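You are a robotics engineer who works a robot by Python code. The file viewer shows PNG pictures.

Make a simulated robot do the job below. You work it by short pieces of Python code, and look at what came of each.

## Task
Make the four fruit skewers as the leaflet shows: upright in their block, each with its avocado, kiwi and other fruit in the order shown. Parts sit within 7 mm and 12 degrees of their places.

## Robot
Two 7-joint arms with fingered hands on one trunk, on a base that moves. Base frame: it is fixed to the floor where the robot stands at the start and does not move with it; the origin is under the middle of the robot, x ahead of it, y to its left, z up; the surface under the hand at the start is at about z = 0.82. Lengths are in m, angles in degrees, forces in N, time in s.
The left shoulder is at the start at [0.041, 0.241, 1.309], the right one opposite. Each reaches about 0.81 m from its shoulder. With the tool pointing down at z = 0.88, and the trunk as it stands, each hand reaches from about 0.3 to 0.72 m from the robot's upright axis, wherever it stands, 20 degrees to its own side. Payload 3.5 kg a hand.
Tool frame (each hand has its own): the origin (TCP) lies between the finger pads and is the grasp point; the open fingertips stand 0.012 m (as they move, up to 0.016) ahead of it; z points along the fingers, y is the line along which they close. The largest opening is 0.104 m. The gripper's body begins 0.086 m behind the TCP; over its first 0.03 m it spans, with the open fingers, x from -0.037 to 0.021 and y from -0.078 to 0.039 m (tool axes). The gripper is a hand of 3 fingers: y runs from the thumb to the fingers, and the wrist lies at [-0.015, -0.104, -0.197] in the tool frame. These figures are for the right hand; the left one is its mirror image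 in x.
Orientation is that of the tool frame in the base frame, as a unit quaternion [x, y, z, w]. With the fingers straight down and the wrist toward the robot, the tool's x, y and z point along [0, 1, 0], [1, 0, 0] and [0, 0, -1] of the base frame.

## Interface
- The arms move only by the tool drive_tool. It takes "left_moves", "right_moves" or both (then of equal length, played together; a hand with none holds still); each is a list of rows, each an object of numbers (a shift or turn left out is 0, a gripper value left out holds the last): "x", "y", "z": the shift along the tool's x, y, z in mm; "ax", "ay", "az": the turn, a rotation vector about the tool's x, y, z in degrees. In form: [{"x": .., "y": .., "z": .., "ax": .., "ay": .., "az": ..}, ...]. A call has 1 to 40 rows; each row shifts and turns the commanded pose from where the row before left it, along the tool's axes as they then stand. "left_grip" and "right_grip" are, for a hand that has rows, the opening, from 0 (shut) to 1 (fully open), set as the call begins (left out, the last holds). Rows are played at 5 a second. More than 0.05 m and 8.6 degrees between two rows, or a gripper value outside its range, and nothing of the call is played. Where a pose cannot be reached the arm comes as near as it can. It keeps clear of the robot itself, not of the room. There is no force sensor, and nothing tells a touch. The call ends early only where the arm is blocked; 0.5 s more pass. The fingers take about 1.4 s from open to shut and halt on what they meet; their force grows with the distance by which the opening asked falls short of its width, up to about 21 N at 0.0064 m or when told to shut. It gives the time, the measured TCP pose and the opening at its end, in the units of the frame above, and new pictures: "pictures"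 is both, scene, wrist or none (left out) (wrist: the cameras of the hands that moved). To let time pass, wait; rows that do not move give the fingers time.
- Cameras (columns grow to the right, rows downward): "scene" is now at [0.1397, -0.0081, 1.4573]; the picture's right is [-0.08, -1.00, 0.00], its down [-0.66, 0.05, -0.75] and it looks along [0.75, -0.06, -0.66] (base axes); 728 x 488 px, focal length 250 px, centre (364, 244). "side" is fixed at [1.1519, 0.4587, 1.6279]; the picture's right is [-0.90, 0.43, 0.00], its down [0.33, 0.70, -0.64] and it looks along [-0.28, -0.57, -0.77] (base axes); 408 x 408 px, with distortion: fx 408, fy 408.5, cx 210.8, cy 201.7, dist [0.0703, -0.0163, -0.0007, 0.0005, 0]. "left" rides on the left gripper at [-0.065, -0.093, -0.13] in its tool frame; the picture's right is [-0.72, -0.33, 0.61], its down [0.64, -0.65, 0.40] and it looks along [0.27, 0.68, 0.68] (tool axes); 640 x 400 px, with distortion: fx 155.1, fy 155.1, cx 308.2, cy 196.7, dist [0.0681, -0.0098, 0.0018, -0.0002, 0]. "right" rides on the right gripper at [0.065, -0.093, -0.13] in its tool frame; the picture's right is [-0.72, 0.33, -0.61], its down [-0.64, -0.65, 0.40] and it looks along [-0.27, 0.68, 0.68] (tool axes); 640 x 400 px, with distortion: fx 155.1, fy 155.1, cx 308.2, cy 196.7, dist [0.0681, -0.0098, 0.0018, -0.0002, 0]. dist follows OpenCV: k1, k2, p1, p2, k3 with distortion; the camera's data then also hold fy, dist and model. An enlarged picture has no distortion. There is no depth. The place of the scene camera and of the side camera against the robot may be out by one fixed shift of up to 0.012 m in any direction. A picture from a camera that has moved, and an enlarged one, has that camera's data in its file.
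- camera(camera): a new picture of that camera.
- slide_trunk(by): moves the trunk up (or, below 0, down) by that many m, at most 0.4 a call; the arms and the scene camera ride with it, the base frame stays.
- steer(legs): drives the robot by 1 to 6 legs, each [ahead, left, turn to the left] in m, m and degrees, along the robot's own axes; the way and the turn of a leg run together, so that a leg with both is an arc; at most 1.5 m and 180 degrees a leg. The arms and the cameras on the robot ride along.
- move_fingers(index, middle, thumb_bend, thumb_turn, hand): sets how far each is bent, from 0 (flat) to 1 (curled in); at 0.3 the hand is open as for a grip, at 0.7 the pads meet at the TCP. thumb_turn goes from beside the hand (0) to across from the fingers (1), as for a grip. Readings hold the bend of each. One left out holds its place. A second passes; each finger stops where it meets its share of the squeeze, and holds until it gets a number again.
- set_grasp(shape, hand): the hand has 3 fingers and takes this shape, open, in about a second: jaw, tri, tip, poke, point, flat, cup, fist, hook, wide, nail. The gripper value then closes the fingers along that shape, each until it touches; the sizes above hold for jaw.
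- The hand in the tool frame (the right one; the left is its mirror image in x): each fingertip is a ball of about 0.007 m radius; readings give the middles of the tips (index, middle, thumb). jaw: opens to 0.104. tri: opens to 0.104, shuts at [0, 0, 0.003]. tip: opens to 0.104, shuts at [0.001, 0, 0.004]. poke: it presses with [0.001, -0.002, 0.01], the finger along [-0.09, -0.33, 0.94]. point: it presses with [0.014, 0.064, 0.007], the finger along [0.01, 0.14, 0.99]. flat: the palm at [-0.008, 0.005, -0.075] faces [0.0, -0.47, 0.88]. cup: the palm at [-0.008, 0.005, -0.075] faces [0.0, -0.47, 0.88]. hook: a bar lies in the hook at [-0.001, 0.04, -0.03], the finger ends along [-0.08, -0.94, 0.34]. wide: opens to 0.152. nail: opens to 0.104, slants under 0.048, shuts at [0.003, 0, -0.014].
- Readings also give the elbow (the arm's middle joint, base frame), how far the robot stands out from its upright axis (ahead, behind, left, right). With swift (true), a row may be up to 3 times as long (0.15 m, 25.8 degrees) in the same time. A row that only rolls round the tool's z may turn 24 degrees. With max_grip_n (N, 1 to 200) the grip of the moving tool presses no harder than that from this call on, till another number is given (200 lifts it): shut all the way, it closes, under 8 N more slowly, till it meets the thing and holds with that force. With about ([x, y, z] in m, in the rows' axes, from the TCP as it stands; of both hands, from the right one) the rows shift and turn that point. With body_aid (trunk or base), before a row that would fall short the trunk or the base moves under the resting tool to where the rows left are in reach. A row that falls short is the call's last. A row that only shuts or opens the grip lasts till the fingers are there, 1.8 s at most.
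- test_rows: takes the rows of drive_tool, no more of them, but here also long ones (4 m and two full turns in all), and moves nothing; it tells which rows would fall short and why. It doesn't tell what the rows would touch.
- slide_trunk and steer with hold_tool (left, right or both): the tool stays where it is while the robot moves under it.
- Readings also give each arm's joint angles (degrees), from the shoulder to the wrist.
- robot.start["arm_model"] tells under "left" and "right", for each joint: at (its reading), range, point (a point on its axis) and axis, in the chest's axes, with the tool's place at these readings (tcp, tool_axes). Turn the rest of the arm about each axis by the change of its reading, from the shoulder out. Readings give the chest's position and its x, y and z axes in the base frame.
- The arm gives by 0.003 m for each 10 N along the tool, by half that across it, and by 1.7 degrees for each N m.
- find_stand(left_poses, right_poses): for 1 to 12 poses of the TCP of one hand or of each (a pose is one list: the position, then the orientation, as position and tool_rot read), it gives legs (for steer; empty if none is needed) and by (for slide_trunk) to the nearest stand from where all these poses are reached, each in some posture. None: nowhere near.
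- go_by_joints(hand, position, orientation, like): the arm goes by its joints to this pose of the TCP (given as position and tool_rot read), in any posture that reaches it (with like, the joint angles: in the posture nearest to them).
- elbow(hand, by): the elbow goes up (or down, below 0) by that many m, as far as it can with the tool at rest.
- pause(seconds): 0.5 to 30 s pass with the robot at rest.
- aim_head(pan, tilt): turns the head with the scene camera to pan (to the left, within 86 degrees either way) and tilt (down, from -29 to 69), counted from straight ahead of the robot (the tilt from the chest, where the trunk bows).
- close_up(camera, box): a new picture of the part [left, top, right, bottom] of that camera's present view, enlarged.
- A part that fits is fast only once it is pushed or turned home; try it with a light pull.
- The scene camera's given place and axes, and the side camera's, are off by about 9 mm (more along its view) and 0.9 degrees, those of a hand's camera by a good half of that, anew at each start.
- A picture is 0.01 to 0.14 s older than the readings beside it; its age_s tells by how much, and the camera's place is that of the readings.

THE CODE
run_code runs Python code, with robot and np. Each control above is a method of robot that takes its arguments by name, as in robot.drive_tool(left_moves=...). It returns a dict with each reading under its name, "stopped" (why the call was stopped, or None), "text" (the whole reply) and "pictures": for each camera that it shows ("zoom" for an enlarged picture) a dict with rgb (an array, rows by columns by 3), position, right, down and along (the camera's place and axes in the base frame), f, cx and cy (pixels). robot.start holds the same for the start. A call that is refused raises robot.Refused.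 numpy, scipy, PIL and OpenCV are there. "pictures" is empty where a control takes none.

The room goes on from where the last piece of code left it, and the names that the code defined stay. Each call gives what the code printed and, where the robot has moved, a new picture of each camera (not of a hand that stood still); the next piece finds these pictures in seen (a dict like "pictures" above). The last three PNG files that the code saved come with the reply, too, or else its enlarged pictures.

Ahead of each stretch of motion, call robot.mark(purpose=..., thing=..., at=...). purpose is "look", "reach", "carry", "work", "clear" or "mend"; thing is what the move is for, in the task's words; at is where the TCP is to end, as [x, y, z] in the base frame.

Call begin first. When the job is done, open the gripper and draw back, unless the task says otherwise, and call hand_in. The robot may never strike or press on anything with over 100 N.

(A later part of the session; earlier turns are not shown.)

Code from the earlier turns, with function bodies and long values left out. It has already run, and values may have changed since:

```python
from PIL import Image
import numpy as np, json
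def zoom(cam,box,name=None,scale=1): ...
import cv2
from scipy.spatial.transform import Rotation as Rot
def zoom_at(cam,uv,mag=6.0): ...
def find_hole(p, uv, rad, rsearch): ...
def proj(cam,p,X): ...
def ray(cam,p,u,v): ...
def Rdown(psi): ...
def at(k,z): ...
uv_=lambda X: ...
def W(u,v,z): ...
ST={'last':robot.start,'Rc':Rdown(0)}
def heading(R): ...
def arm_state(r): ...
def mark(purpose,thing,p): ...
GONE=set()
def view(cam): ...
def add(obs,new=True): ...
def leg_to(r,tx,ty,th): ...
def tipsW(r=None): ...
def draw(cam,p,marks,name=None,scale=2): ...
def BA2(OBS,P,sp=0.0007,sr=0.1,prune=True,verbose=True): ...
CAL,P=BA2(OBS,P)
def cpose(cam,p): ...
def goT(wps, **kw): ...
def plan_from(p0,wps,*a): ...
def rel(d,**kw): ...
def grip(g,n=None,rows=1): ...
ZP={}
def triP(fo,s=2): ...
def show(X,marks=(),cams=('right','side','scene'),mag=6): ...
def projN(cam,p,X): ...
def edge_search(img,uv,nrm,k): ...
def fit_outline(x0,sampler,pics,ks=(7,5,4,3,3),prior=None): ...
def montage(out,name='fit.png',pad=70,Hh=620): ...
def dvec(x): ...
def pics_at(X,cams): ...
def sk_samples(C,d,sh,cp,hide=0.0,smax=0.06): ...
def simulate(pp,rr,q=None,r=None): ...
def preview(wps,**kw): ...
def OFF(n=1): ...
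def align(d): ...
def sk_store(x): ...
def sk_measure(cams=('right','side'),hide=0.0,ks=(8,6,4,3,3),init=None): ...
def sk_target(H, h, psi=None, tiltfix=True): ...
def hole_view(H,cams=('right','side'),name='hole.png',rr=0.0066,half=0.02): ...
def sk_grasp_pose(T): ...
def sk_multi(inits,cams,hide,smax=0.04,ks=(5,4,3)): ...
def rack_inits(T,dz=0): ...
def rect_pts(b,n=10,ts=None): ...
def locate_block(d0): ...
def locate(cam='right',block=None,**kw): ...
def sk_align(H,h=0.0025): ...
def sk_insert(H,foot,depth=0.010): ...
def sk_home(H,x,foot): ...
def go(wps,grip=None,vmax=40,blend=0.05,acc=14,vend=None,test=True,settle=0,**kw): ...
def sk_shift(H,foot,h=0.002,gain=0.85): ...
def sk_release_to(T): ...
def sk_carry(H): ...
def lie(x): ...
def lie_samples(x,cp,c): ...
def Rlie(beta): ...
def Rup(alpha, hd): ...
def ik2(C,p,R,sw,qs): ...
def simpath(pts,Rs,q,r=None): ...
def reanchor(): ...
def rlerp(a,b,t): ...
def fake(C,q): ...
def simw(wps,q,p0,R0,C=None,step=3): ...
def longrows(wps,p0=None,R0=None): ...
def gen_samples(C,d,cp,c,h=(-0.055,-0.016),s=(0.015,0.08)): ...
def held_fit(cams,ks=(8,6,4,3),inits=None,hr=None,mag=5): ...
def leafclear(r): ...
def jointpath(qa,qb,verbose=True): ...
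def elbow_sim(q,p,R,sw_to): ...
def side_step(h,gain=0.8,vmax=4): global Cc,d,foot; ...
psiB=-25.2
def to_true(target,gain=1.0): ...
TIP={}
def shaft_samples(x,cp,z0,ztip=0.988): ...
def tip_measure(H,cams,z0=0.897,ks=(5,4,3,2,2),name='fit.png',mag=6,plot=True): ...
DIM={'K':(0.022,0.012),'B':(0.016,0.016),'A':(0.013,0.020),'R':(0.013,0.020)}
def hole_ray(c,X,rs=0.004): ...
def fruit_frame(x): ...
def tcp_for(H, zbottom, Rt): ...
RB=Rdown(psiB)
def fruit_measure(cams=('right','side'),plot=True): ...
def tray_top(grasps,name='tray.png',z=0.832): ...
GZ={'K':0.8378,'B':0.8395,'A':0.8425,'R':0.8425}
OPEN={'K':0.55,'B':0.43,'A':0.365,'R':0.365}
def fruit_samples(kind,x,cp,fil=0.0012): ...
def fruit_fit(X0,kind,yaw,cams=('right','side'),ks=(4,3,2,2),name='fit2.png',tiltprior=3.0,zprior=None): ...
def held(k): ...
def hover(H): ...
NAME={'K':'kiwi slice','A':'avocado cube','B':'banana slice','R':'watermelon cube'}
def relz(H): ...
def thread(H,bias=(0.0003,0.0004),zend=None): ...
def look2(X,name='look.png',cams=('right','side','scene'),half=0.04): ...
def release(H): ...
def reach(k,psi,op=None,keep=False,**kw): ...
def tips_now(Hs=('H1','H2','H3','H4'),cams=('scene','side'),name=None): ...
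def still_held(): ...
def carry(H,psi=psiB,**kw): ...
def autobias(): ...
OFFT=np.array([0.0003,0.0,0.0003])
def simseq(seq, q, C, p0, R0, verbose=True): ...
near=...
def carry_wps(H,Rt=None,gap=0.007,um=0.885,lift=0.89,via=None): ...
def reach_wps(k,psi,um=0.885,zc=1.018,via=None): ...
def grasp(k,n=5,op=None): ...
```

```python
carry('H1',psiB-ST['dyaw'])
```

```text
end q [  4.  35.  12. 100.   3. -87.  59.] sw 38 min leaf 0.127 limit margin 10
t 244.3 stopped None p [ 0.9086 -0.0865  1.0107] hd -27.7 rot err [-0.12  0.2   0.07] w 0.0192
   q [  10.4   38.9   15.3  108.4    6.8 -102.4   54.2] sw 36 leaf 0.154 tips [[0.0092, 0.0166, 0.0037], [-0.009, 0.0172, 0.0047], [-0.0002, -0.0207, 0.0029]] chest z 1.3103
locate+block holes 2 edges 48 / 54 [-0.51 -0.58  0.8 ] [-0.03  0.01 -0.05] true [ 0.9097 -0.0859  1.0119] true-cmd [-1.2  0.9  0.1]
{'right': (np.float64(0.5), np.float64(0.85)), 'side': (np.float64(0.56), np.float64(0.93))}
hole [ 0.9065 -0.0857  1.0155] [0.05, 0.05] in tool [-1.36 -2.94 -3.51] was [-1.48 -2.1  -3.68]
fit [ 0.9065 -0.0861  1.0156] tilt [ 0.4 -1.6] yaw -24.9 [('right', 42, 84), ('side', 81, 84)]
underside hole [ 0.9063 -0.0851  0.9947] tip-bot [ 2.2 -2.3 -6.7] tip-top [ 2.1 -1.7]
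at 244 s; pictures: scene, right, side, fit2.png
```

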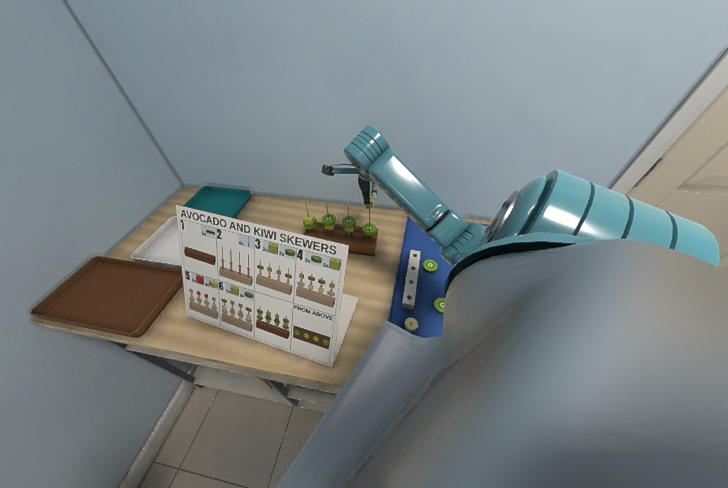

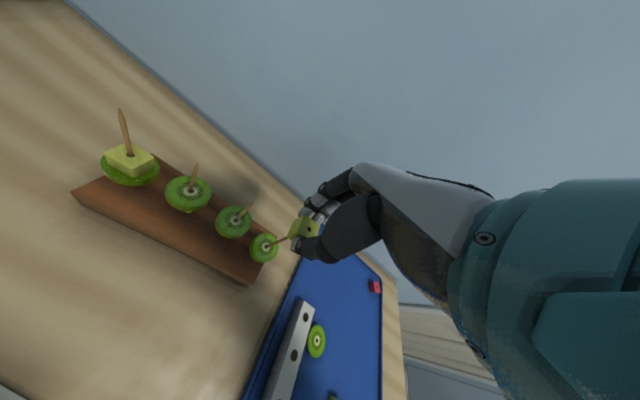

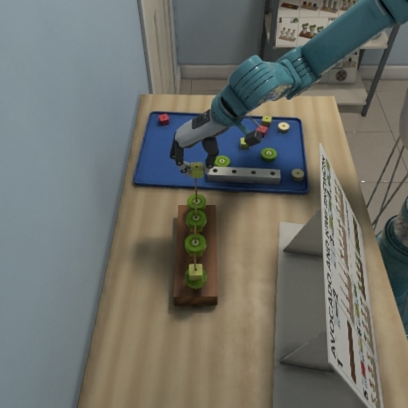

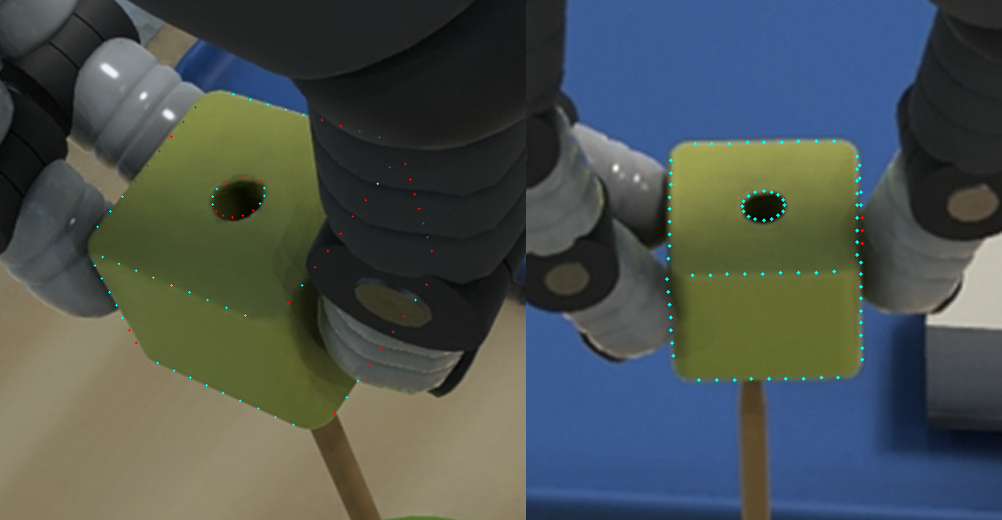

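```python
TB={'A':-1.4,'R':-1.4,'K':0.9,'B':0.5}
def hover(H):
    p,R=locate(); X=fruit_measure()
    x=fruit_fit(X,ST['kind'],heading(R)+ST['dyaw']); x[4]-=np.radians(TB[ST['kind']])/10; n=fruit_frame(x)[0]
    ST['hole']=R.T@(X-p); ST['bot']=X-n*DIM[ST['kind']][1]; ST['top']=X; ST['fx']=x
    print('underside hole',ST['bot'],'tip-bot',((TIP[H]-ST['bot'])*1000).round(1),'tip-top',((TIP[H]-X)*1000).round(1)[:2])
def err(H): return (TIP[H]-0.5*(ST['bot']+ST['top']))[:2]
def close_in(H):
    d=err(H)*0.85; dz=ST['bot'][2]-0.988-0.003
    mark('carry',NAME[ST['kind']],at(H,relz(H)))
    go([(ST['pc']+np.r_[d,-dz],ST['Rc'])],vmax=5,acc=5); hover(H)
def thread2(H):
    # from 3 mm over the tip: only half of a small rest is worth correcting
    e=err(H); thread(H,bias=-0.35*e)
ST['bot']=ST['top']-[0.0002,0,0.0208]
close_in('H1')
assert np.linalg.norm(err('H1'))<0.0015
thread2('H1')
assert still_held()
x=release('H1')
```

```text
t 245.0 stopped None p [ 0.9118 -0.0874  1.0094] hd -27.7 rot err [0.04 0.16 0.07] w 0.0192
   q [  10.4   38.9   15.4  107.6    6.8 -101.5   54. ] sw 36 leaf 0.154 tips [[0.0092, 0.0166, 0.0037], [-0.009, 0.0172, 0.0047], [-0.0002, -0.0207, 0.0029]] chest z 1.3103
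locate+block holes 2 edges 49 / 58 [ 0.33 -0.22  1.  ] [-0.03 -0.01  0.05] true [ 0.9126 -0.0875  1.0094] true-cmd [-0.2  0.7  1.2]
{'right': (np.float64(0.51), np.float64(0.84)), 'side': (np.float64(0.56), np.float64(0.93))}
hole [ 0.9093 -0.0874  1.0129] [0.05, 0.05] in tool [-1.42 -2.98 -3.47] was [-1.36 -2.94 -3.51]
fit [ 0.9092 -0.0877  1.0132] tilt [ 0.1 -1.3] yaw -24.3 [('right', 46, 84), ('side', 81, 84)]
underside hole [ 0.9092 -0.0874  0.9921] tip-bot [-0.7 -0.  -4.1] tip-top [-0.7 -0. ]
t 247.5 stopped None p [ 0.9109 -0.0881  0.9193] hd -27.7 rot err [-0.12  0.2   0.07] w 0.0191
   q [  4.9  33.3  13.2  99.1   1.6 -87.1  57.3] sw 36 leaf 0.126 tips [[0.0092, 0.0166, 0.0037], [-0.009, 0.0172, 0.0047], [-0.0002, -0.0207, 0.0029]] chest z 1.3103
locate+block holes 2 edges 43 / 52 [ 0.64 -0.76  0.47] [-0.04 -0.    0.05] true [ 0.911  -0.0884  0.9206] true-cmd [-1.4 -0.1  0.4]
fit [ 0.9077 -0.0885  0.9242] tilt [ 0.2 -1.6] yaw -24.3 [('right', 43, 84), ('side', 71, 84)]
slip [-0.3  0.2 -0.1]
t 248.9 stopped None p [ 0.9112 -0.088   0.9198] hd -27.7 rot err [0.04 0.16 0.07] w 0.0363
   q [  4.9  33.4  13.2  99.1   1.6 -87.1  57.3] sw 37 leaf 0.126 tips [[0.0086, 0.0253, 0.0053], [-0.0081, 0.0261, 0.0034], [-0.0004, -0.0264, 0.0026]] chest z 1.3103
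locate+block holes 2 edges 45 / 54 [ 0.23 -0.27  0.66] [-0.02  0.02  0.09] true [ 0.9113 -0.0883  0.9212] true-cmd [-1.1 -0.   0.9]
fit [ 0.9082 -0.0885  0.9235] tilt [ 0. -2.] yaw -25.1 [('right', 46, 84), ('side', 77, 84)]
H1 ['K', 'A'] top z err 0.1 mm yaw err 0.1
at 249 s; pictures: scene, right, side, look.png, fit2.png
```

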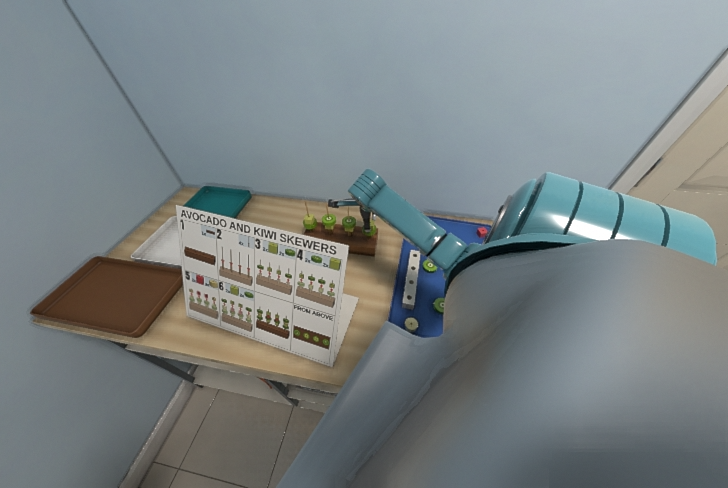

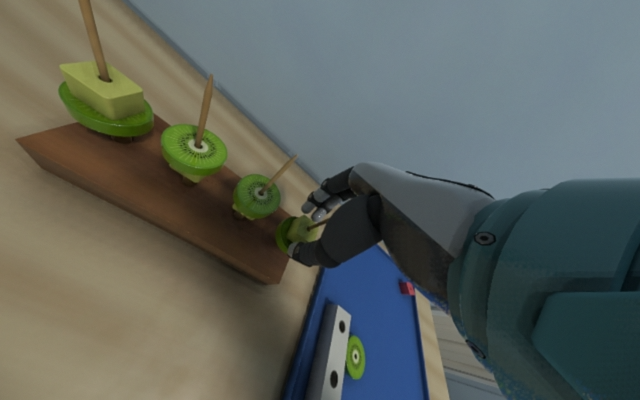

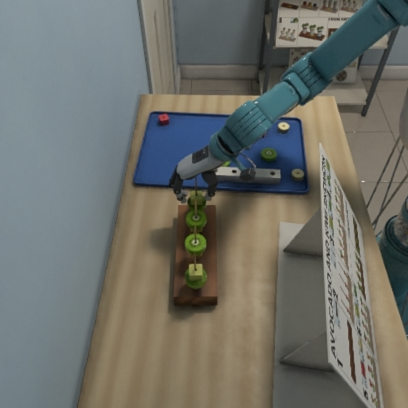

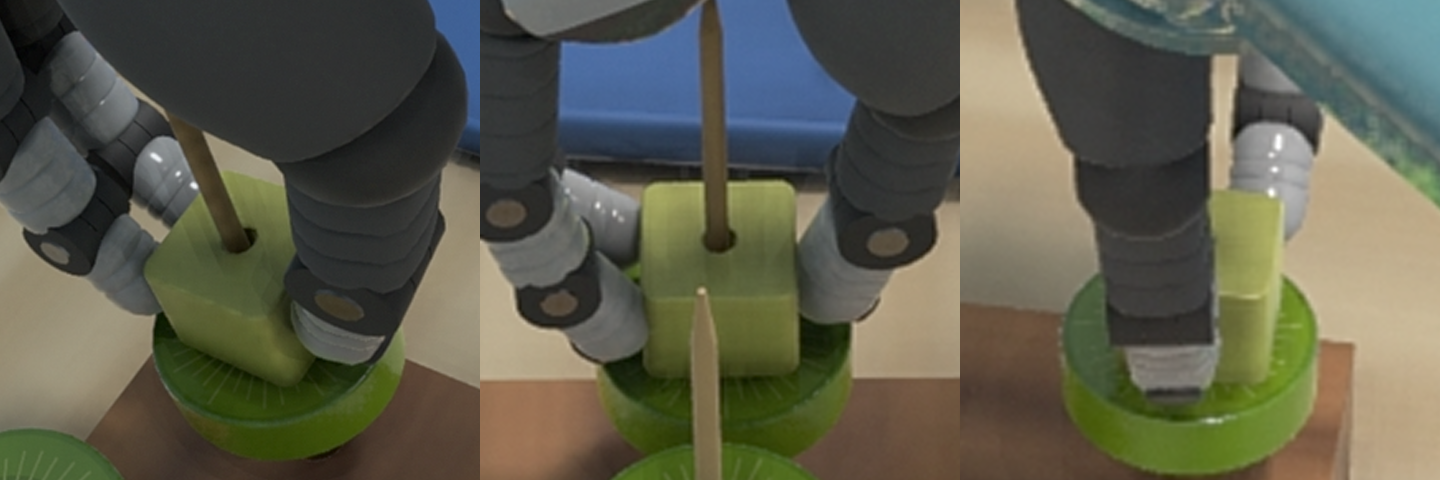

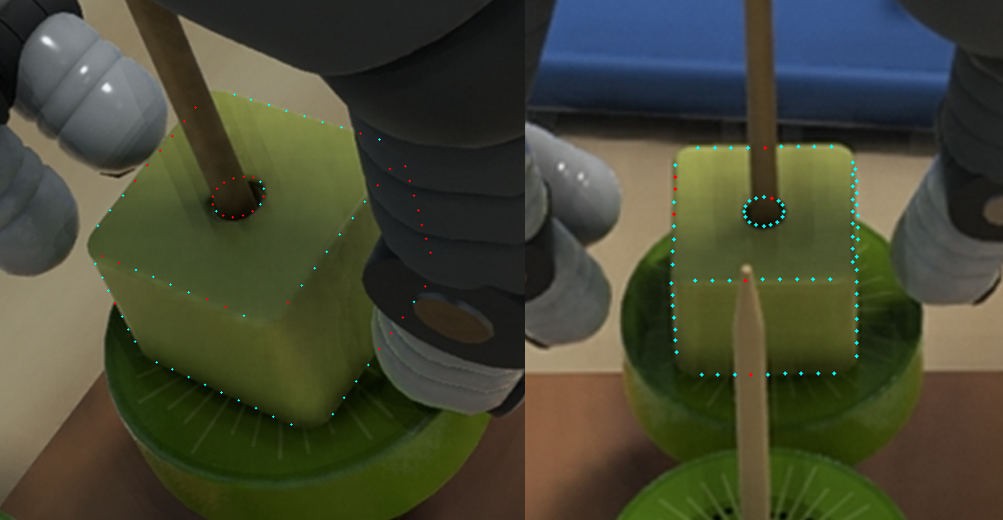

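```python
p=zoom('scene',[180,268,340,372]); Image.fromarray(p['rgb'].astype(np.uint8)).resize((1456,976),Image.BICUBIC).save('leaf.png')
wps=reach_wps('R1',-3.8)
print(robot.test_rows(right_moves=plan_from(ST['pc'],wps,48,0.05,20,None)[0])['text'])
C,q,el,wr=arm_state(ST['last'])
simseq([('pick','R1',-3.8),('place','H2',0.944,psiB),('trunk',0.08),('pick','R2',-53.7),('place','H3',0.944,psiB),('pick','B2',50),('place','H4',0.94,psiB),('pick','B1',-30),('place','H1',0.94,psiB)]+near[6:],q,C,ST['pc'],ST['Rc'])
for k in ['R2','B1','B2','K5','K6','A5','A6']: print(k,uv_(P[k]).round(4))
```

```text
every row is in reach
right fingertips at the last pose, as now bent (base frame): [[0.869, -0.46, 0.836], [0.868, -0.478, 0.837], [0.815, -0.465, 0.838]]
   R1 [-17.  45.  66.  39.  64. -49. -48.] sw 42 maxj2 45 margin 12(j6) leaf 0.129 step 12
   H2 [ 17.  33.   5.  94.   0. -90.  57.] sw 33 maxj2 45 margin 12(j6) leaf 0.103 step 14
   R2 [-44.  -2.  36. 108. -12. -52.  76.] sw 71 maxj2 34 margin 14(j4) leaf 0.147 step 7
   H3 [ 28.  26.  -5.  69.  -7. -75.  63.] sw 29 maxj2 35 margin 18(j1) leaf 0.087 step 8
   B2 [-52.  30.   9. 108.  47. -18. -22.] sw 105 maxj2 40 margin -0(j1) leaf 0.090 step 10
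   H4 [ 42.  14.   4.  48. -23. -67.  60.] sw 9 maxj2 30 margin 8(j1) leaf 0.082 step 11
   B1 [-49. -17.  44. 107.  10. -26.  29.] sw 88 maxj2 21 margin 5(j2) leaf 0.083 step 10
   H1 [  7.  18.  23.  91.  -9. -74.  44.] sw 19 maxj2 22 margin 5(j2) leaf 0.117 step 7
   K5 [-19.   6.  42.  94.  -2. -49.  36.] sw 34 maxj2 22 margin 25(j4) leaf 0.119 step 7
   H4 [ 41.  13.   7.  52. -24. -69.  57.] sw 7 maxj2 18 margin 24(j6) leaf 0.084 step 10
   A5 [-33.  -3.  48. 102.  11. -41.  23.] sw 52 maxj2 19 margin 20(j4) leaf 0.086 step 10
   H3 [ 29.  13.  14.  73. -21. -75.  48.] sw 6 maxj2 17 margin 20(j2) leaf 0.069 step 8
   A6 [-39. -15.  56. 104.  12. -35.  28.] sw 67 maxj2 16 margin 6(j2) leaf 0.071 step 7
   H2 [ 19.  13.  22.  86. -18. -77.  41.] sw 7 maxj2 16 margin 7(j2) leaf 0.082 step 6
   K6 [-33. -15.  43. 110.  -1. -39.  27.] sw 45 maxj2 15 margin 8(j2) leaf 0.084 step 8
   H1 [ 10.  14.  29.  93. -13. -76.  36.] sw 10 maxj2 17 margin 8(j2) leaf 0.111 step 7
R2 [0.6743 0.0334 0.8448]
B1 [0.61   0.0121 0.8408]
B2 [0.5835 0.2012 0.8408]
K5 [0.7845 0.1637 0.8368]
K6 [0.6562 0.125  0.8368]
A5 [0.722  0.0878 0.8449]
A6 [ 0.6585 -0.0134  0.8448]
at 249 s; pictures: scene, side, leaf.png
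```

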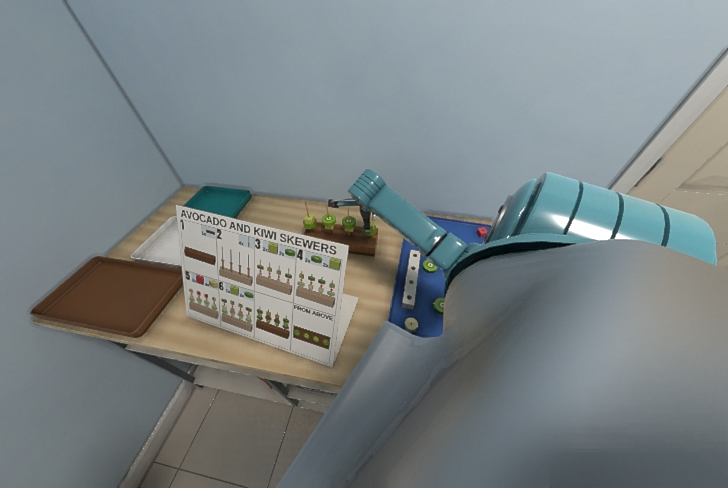

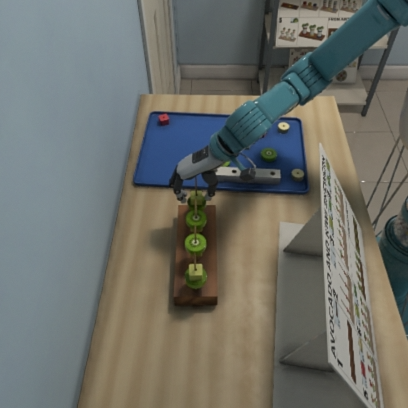

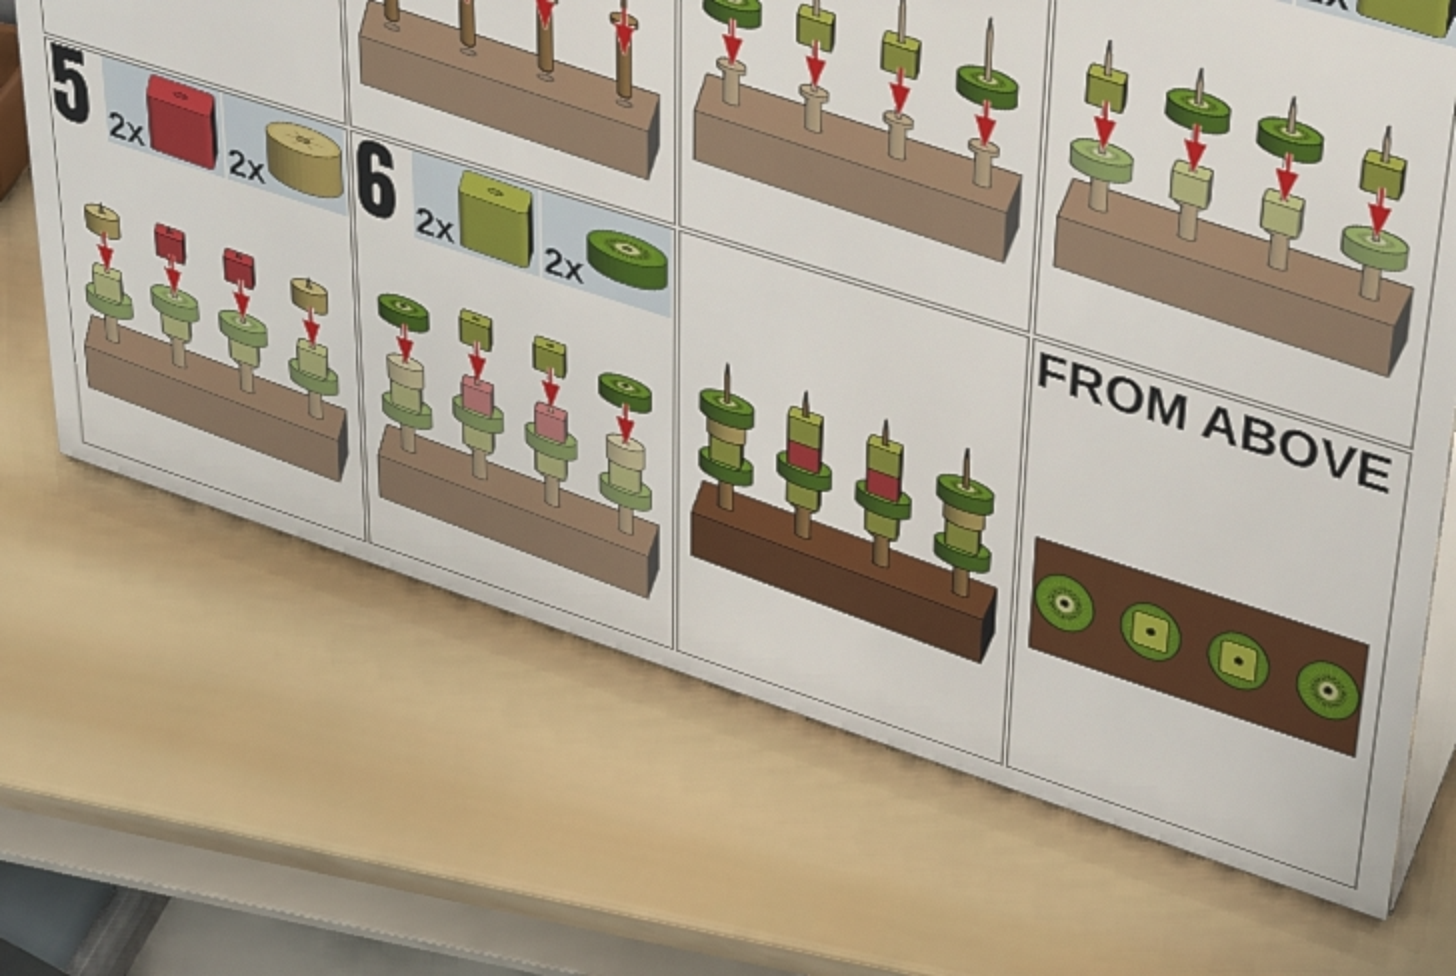

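```python
def grasp(k,n=5,op=None,dy=0.0013):
    go([(to_true(at(k,GZ[k[0]])+ST['Rc']@[0,dy,0],gain=np.array([0.75,0.75,0.98])),ST['Rc'])],vend=8,grip=op)
    GONE.add(k); grip(0.0,n=n); ST['kind']=k[0]; ST['key']=k
    return held(k)
def hole_ray(c,X,rs=0.004):
    p=zoom_at(c,proj(c,view(c),X),6); pos,R=cpose(c,p); dep=(X-pos)@R[:,2]; u=proj(c,p,X); rad=p['f']*0.0027/dep
    r=find_hole(p,u,rad,p['f']*rs/dep); ZP[c]=p
    if r is None: return None
    poly=np.array([proj(c,p,X+0.003*np.array([np.cos(a),np.sin(a),0])) for a in np.linspace(0,2*np.pi,24,endpoint=False)])
    return ray(c,p,*r[0]),r[0],r[1],r[2]/cv2.contourArea(poly.astype(np.float32))
reach('R1',-3.8)
grasp('R1')
tips_now()
```

```text
end q [-17.  45.  66.  39.  64. -49. -48.] sw 42 min leaf 0.129 limit margin 12
t 252.7 stopped None p [ 0.8422 -0.4682  0.8717] hd -3.9 rot err [ 0.09  0.24 -0.09] w 0.0363
   q [-22.1  43.3  67.8  49.4  62.4 -53.  -40.1] sw 45 leaf 0.369 tips [[0.0086, 0.0253, 0.0053], [-0.0081, 0.0261, 0.0034], [-0.0004, -0.0264, 0.0026]] chest z 1.3102
locate right 1 [ 0.45 -0.69  0.57] [-0.01 -0.01 -0.  ] max 0.02
   true [ 0.8438 -0.4684  0.8715] true-cmd [ 0.8 -0.4 -0.7] rot [ 0.03  0.13 -0.06]
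R1 seen by side at [ 0.1 -0.   0. ] [0.34 0.81]
t 253.9 stopped None p [ 0.8424 -0.4669  0.8427] hd -3.9 rot err [ 0.08  0.08 -0.09] w 0.0363
   q [-17.5  44.5  65.9  40.6  64.  -49.3 -47. ] sw 42 leaf 0.355 tips [[0.0086, 0.0253, 0.0053], [-0.0081, 0.0261, 0.0034], [-0.0004, -0.0264, 0.0026]] chest z 1.3102
t 255.0 stopped None p [ 0.842  -0.4671  0.8431] hd -3.9 rot err [ 0.09  0.24 -0.09] w 0.0181
   q [-17.6  44.5  66.   40.7  63.9 -49.3 -46.8] sw 42 leaf 0.355 tips [[0.0097, 0.0149, 0.0056], [-0.0093, 0.0179, 0.0041], [-0.0011, -0.0203, 0.0033]] chest z 1.3102
locate right 0 [0. 0. 0.] [0. 0. 0.] max 0.00
   true [ 0.8442 -0.4687  0.843 ] true-cmd [ 0.6 -0.9 -0.7] rot [-0.    0.12 -0.1 ]
hole [ 0.8405 -0.4692  0.8448] moved [-2.8 -1.2  0. ] (np.float64(0.26779705105126755), np.float64(0.691968025402453))
fit [ 0.8409 -0.4694  0.8447] tilt [1.2 0.8] yaw 1.1 [('right', 43, 84), ('side', 70, 84)]
in tool [-0.8 -3.7 -1.8] dyaw 5.0
H1 tip [ 0.9085 -0.0874  0.988 ] off hole [-0.2  0.1] [('scene', 52, 52), ('side', 52, 52)]
H2 tip [ 0.9359 -0.0295  0.988 ] off hole [0.1 0.1] [('scene', 49, 52), ('side', 52, 52)]
H3 tip [0.9627 0.0284 0.988 ] off hole [-0.4  0.2] [('scene', 52, 52), ('side', 48, 52)]
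H4 tip [0.9899 0.0864 0.988 ] off hole [-0.4  0.5] [('scene', 52, 52), ('side', 48, 52)]
at 255 s; pictures: scene, right, side, fit2.png
```

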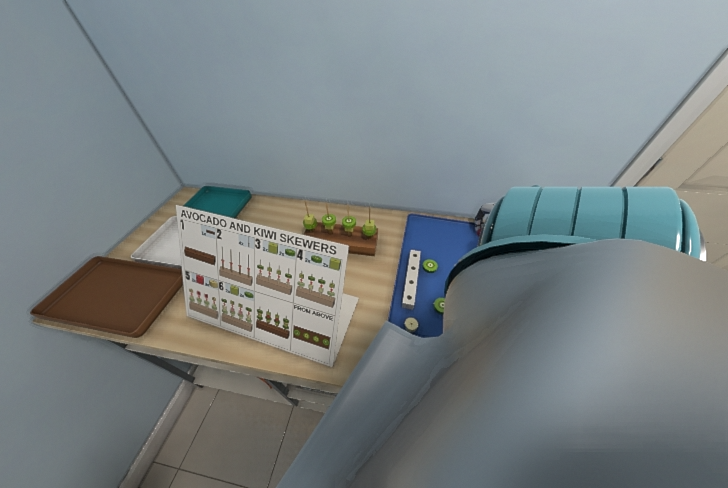

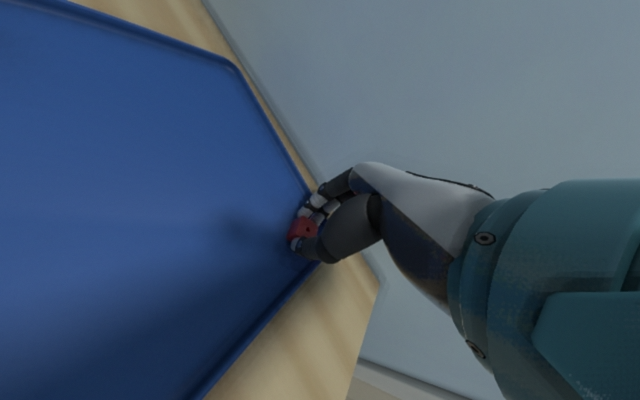

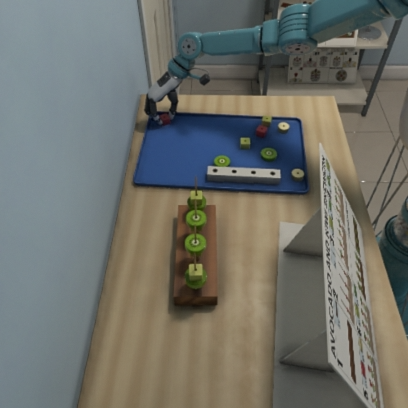

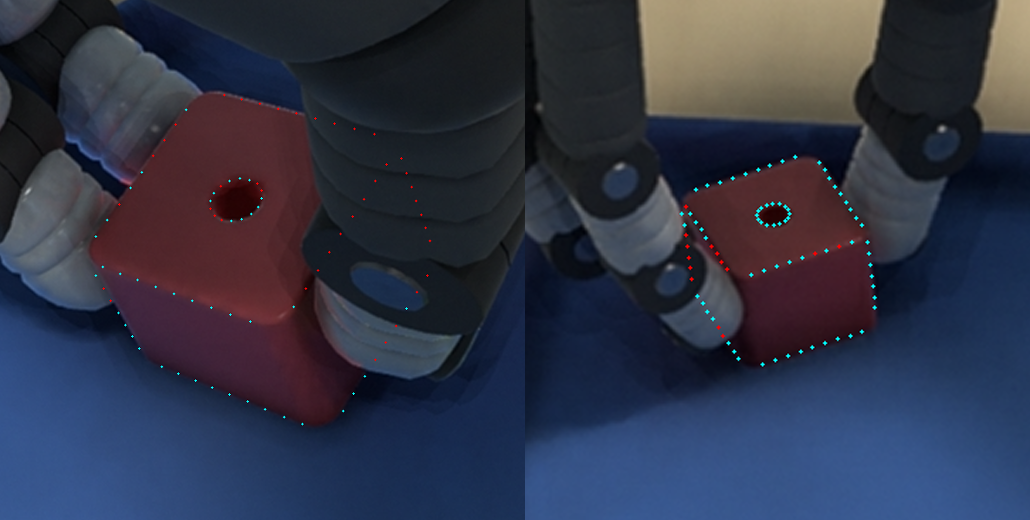

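```python
carry('H2',psiB-ST['dyaw'])
```

```text
end q [ 19.  32.   4.  92.  -3. -93.  61.] sw 32 min leaf 0.097 limit margin 10
t 258.6 stopped None p [ 0.9383 -0.0309  1.0124] hd -30.1 rot err [0.18 0.37 0.13] w 0.0193
   q [  24.2   34.6    5.4   98.3    0.  -103.5   56.3] sw 31 leaf 0.119 tips [[0.0097, 0.0149, 0.0056], [-0.0078, 0.017, 0.0037], [0.0006, -0.0208, 0.0025]] chest z 1.3102
locate+block holes 1 edges 50 / 58 [ 0.04 -0.2   0.16] [-0.02 -0.01  0.14] true [ 0.938  -0.0323  1.0142] true-cmd [-1.3 -1.8  0.5]
{'right': (np.float64(0.5), np.float64(0.8)), 'side': (np.float64(0.57), np.float64(0.95))}
hole [ 0.9349 -0.0315  1.0145] [0.17, 0.17] in tool [-0.97 -3.1  -0.34] was [-0.78 -3.7  -1.81]
fit [ 0.935  -0.0313  1.0151] tilt [2.7 1.8] yaw -24.5 [('right', 44, 84), ('side', 70, 84)]
underside hole [ 0.9339 -0.0327  0.9938] tip-bot [ 2.1  3.2 -5.8] tip-top [1.1 2. ]
at 259 s; pictures: scene, right, side, fit2.png
```

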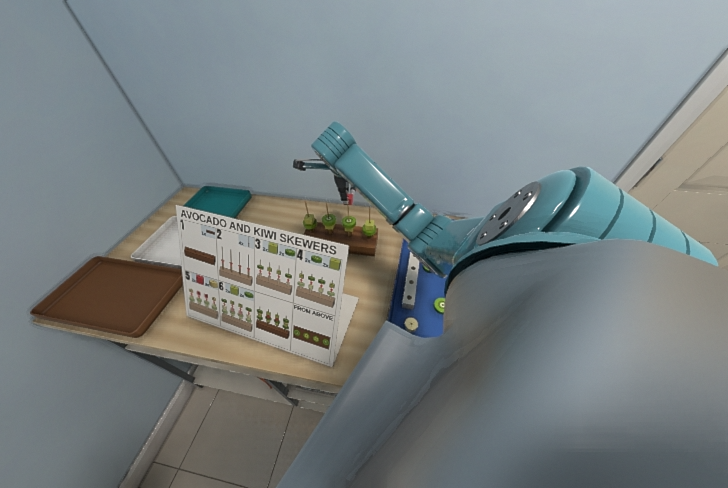

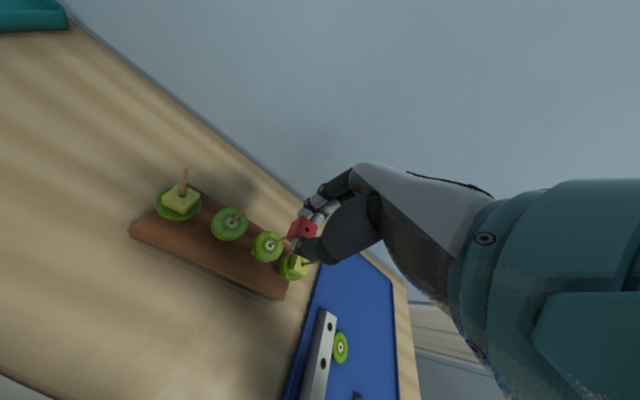

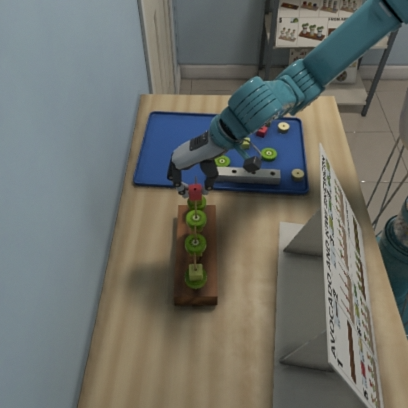

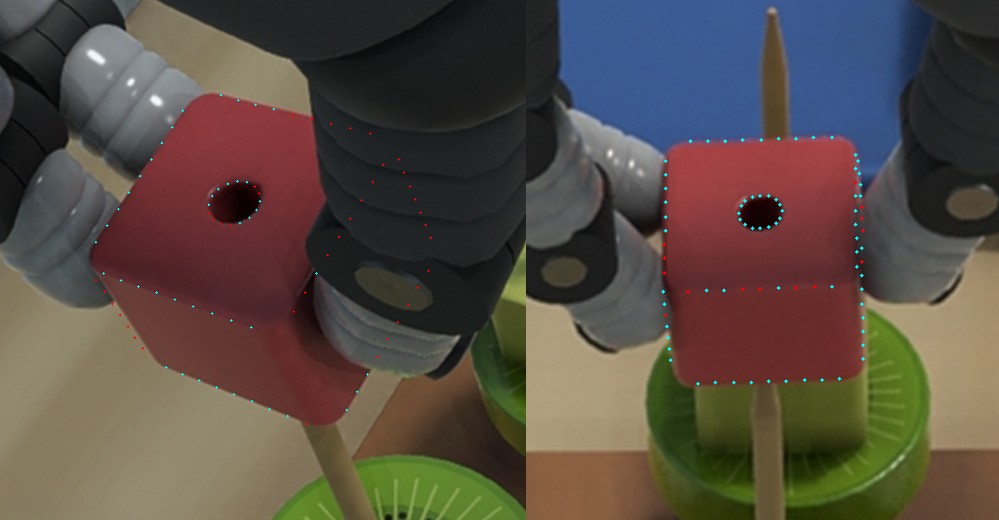

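```python
def fruit_fit(X0,kind,yaw,cams=('right','side'),ks=(4,3,2,2),name='fit2.png',tiltprior=6.0,zprior=None,tilt=(0,0)):
    pics={c:zoom_at(c,proj(c,view(c),X0-[0,0,0.005]),6) for c in cams}
    x0=np.r_[X0,np.radians(tilt)/10,np.radians(yaw)/10]
    def smp(x,cp,c):
        if kind in 'KB': return fruit_samples(kind,x,cp)
        Xs,Ts=fruit_samples(kind,x0,cp); n0,a0,b0=fruit_frame(x0); n,a,b=fruit_frame(x)
        M=np.c_[a,b,n]@np.c_[a0,b0,n0].T
        return (Xs-x0[:3])@M.T+x[:3],Ts@M.T
    def pri(x):
        r=list(np.degrees(x[3:5]*10)/tiltprior)
        if kind in 'KB': r.append((x[5]-x0[5])*1e4)
        if zprior is not None: r+=[(x[2]-zprior)/0.0001]*3
        return np.array(r)
    x,out=fit_outline(x0,smp,pics,ks=ks,prior=pri)
    print('fit',x[:3],'tilt',np.degrees(x[3:5]*10).round(1),'yaw %.1f'%np.degrees(x[5]*10),[(o[0],int(o[3]),o[4]) for o in out])
    if name: montage(out,name,Hh=520,pad=90)
    return x
locate('scene',verbose=False)
for t0 in ((3,2),(5,2),(4,4)):
    x=fruit_fit(ST['top']+[0,0,0.0004],'R',-24.5,cams=('right','side','scene'),tilt=t0,ks=(5,4,3,2,2))
```

```text
fit [ 0.9349 -0.0313  1.015 ] tilt [2.2 1.5] yaw -24.3 [('right', 38, 84), ('side', 73, 84), ('scene', 55, 84)]
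fit [ 0.935  -0.0313  1.015 ] tilt [2.4 1.4] yaw -24.4 [('right', 45, 84), ('side', 70, 84), ('scene', 53, 84)]
fit [ 0.935  -0.0313  1.0149] tilt [2.4 1.4] yaw -24.5 [('right', 41, 84), ('side', 69, 84), ('scene', 56, 84)]
at 259 s; pictures: fit2.png
```

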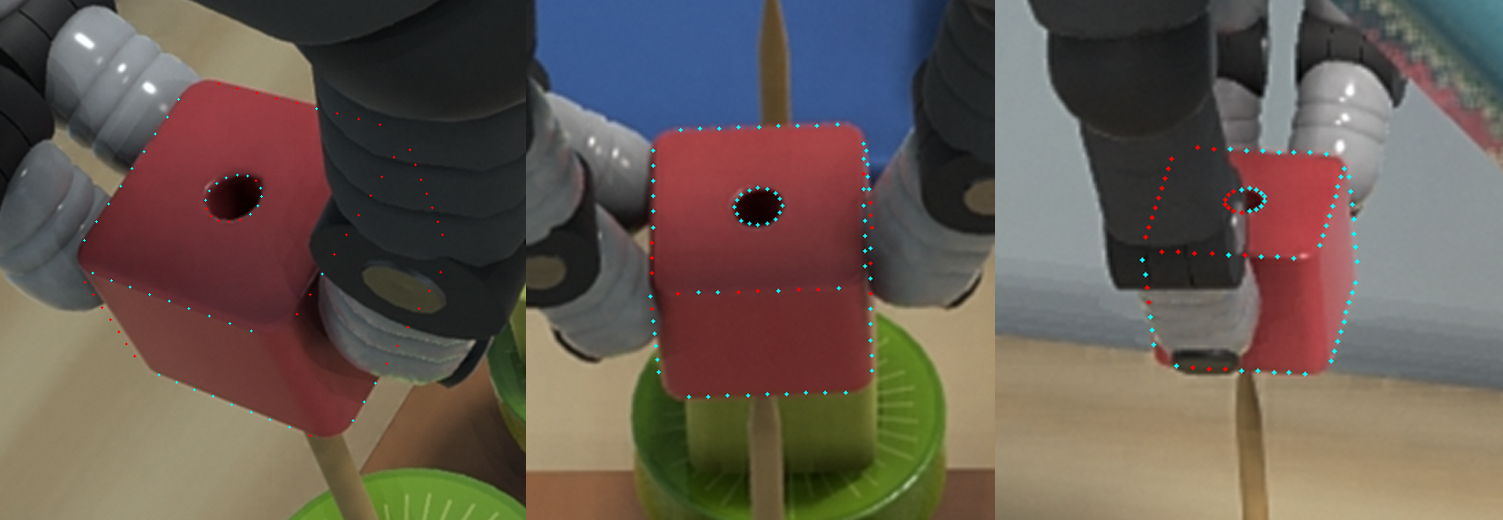

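```python
def level_in(H,tilt,gap=0.003):
    n=np.r_[np.radians(tilt),1.]; n/=np.linalg.norm(n); ax_=np.cross(n,[0,0,1.]); Rc=Rot.from_rotvec(ax_).as_matrix()
    p,R=ST['true']; h=DIM[ST['kind']][1]; Rn=Rc@R
    tgt=np.r_[TIP[H][:2],0.988+gap+h]-Rn@ST['hole']
    d=tgt-p; d[:2]*=0.92
    preview([(ST['pc']+d,Rc@ST['Rc']),(np.r_[(ST['pc']+d)[:2],relz(H)],Rc@ST['Rc'])])
    mark('carry',NAME[ST['kind']],at(H,relz(H)))
    go([(ST['pc']+d,Rc@ST['Rc'])],vmax=8,acc=6,settle=1); hover(H)
level_in('H2',(2.0,2.3),gap=0.0035)
```

```text
end q [ 18.  31.   6.  93.  -2. -90.  61.] sw 31 min leaf 0.099 limit margin 13
t 259.5 stopped None p [ 0.9397 -0.0282  1.0117] hd -30.0 rot err [-0.08 -0.03  0.23] w 0.0193
   q [  22.    35.     6.3  100.     1.  -101.    58.5] sw 31 leaf 0.121 tips [[0.0097, 0.0149, 0.0056], [-0.0078, 0.017, 0.0037], [0.0006, -0.0208, 0.0025]] chest z 1.3101
locate+block holes 1 edges 42 / 54 [-1.2  -0.88  0.67] [-0.01 -0.01  0.1 ] true [ 0.9396 -0.0301  1.0126] true-cmd [-0.7 -1.5  1.1]
{'right': (np.float64(0.5), np.float64(0.81)), 'side': (np.float64(0.55), np.float64(0.88))}
hole [ 0.9364 -0.0296  1.013 ] [0.08, 0.08] in tool [-1.16 -2.98 -0.5 ] was [-0.97 -3.1  -0.34]
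fit [ 0.9364 -0.0296  1.0135] tilt [ 0.1 -1.7] yaw -24.0 [('right', 41, 84), ('side', 74, 84)]
underside hole [ 0.9364 -0.0295  0.9922] tip-bot [-0.4 -0.  -4.2] tip-top [-0.5  0.1]
at 260 s; pictures: scene, side, fit2.png
```

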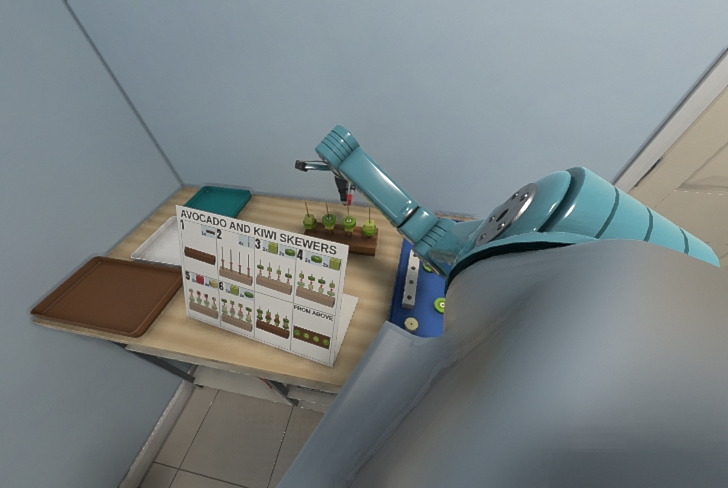

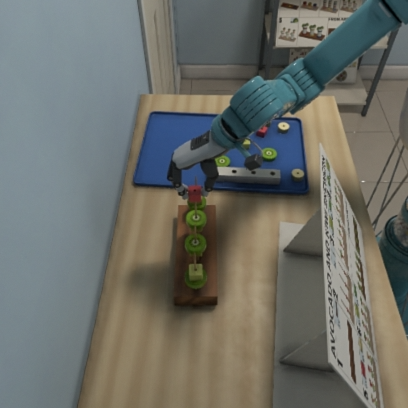

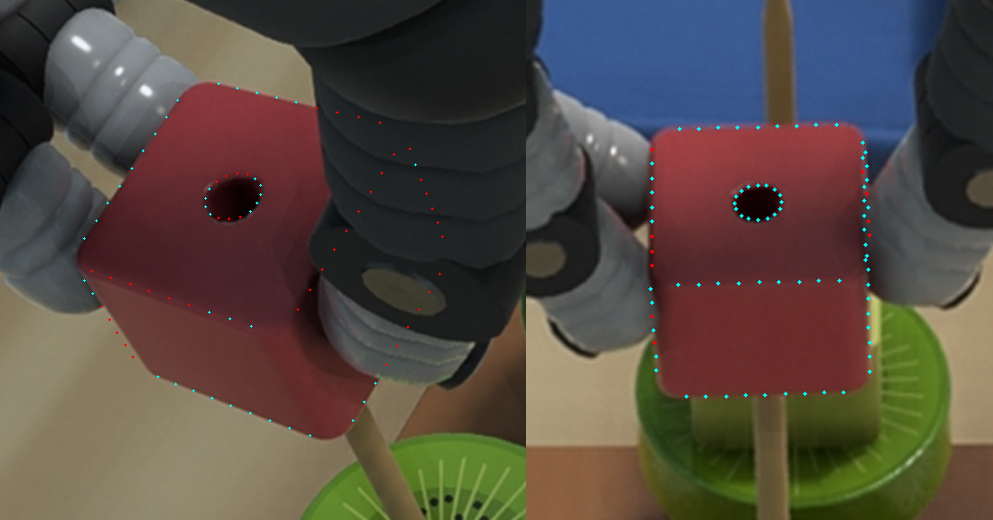

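```python
thread2('H2')
assert still_held()
x=release('H2')
```

```text
t 261.6 stopped None p [ 0.9392 -0.0285  0.9438] hd -30.1 rot err [-0.09  0.22  0.13] w 0.0188
   q [ 17.3  31.6   5.3  93.7  -2.1 -90.5  61.7] sw 32 leaf 0.098 tips [[0.0097, 0.0149, 0.0056], [-0.0092, 0.0169, 0.003], [0.0006, -0.0208, 0.0025]] chest z 1.3102
locate+block holes 1 edges 42 / 48 [-0.53 -1.5   0.18] [-0.01  0.01 -0.01] true [ 0.9395 -0.0292  0.9455] true-cmd [-0.5 -0.7  1.7]
fit [ 0.936  -0.0282  0.9465] tilt [0.2 0.5] yaw -25.5 [('right', 36, 84), ('side', 73, 84)]
slip [ 0.3 -0.5 -0.6]
t 263.1 stopped None p [ 0.9393 -0.0285  0.944 ] hd -30.0 rot err [-0.14  0.07  0.23] w 0.0379
   q [ 17.3  31.6   5.4  93.8  -2.  -90.5  61.7] sw 32 leaf 0.098 tips [[0.0082, 0.0264, 0.0042], [-0.0089, 0.0256, 0.0034], [0.0001, -0.0269, 0.003]] chest z 1.3101
locate+block holes 1 edges 40 / 47 [-0.53 -1.53  0.01] [-0.    0.   -0.01] true [ 0.9395 -0.0293  0.9456] true-cmd [-0.4 -0.7  1.8]
fit [ 0.9355 -0.0291  0.9444] tilt [-0.1 -1.4] yaw -25.5 [('right', 45, 84), ('side', 72, 84)]
H2 ['A', 'K', 'R'] top z err 0.2 mm yaw err -0.3
at 263 s; pictures: scene, right, side, look.png, fit2.png
```

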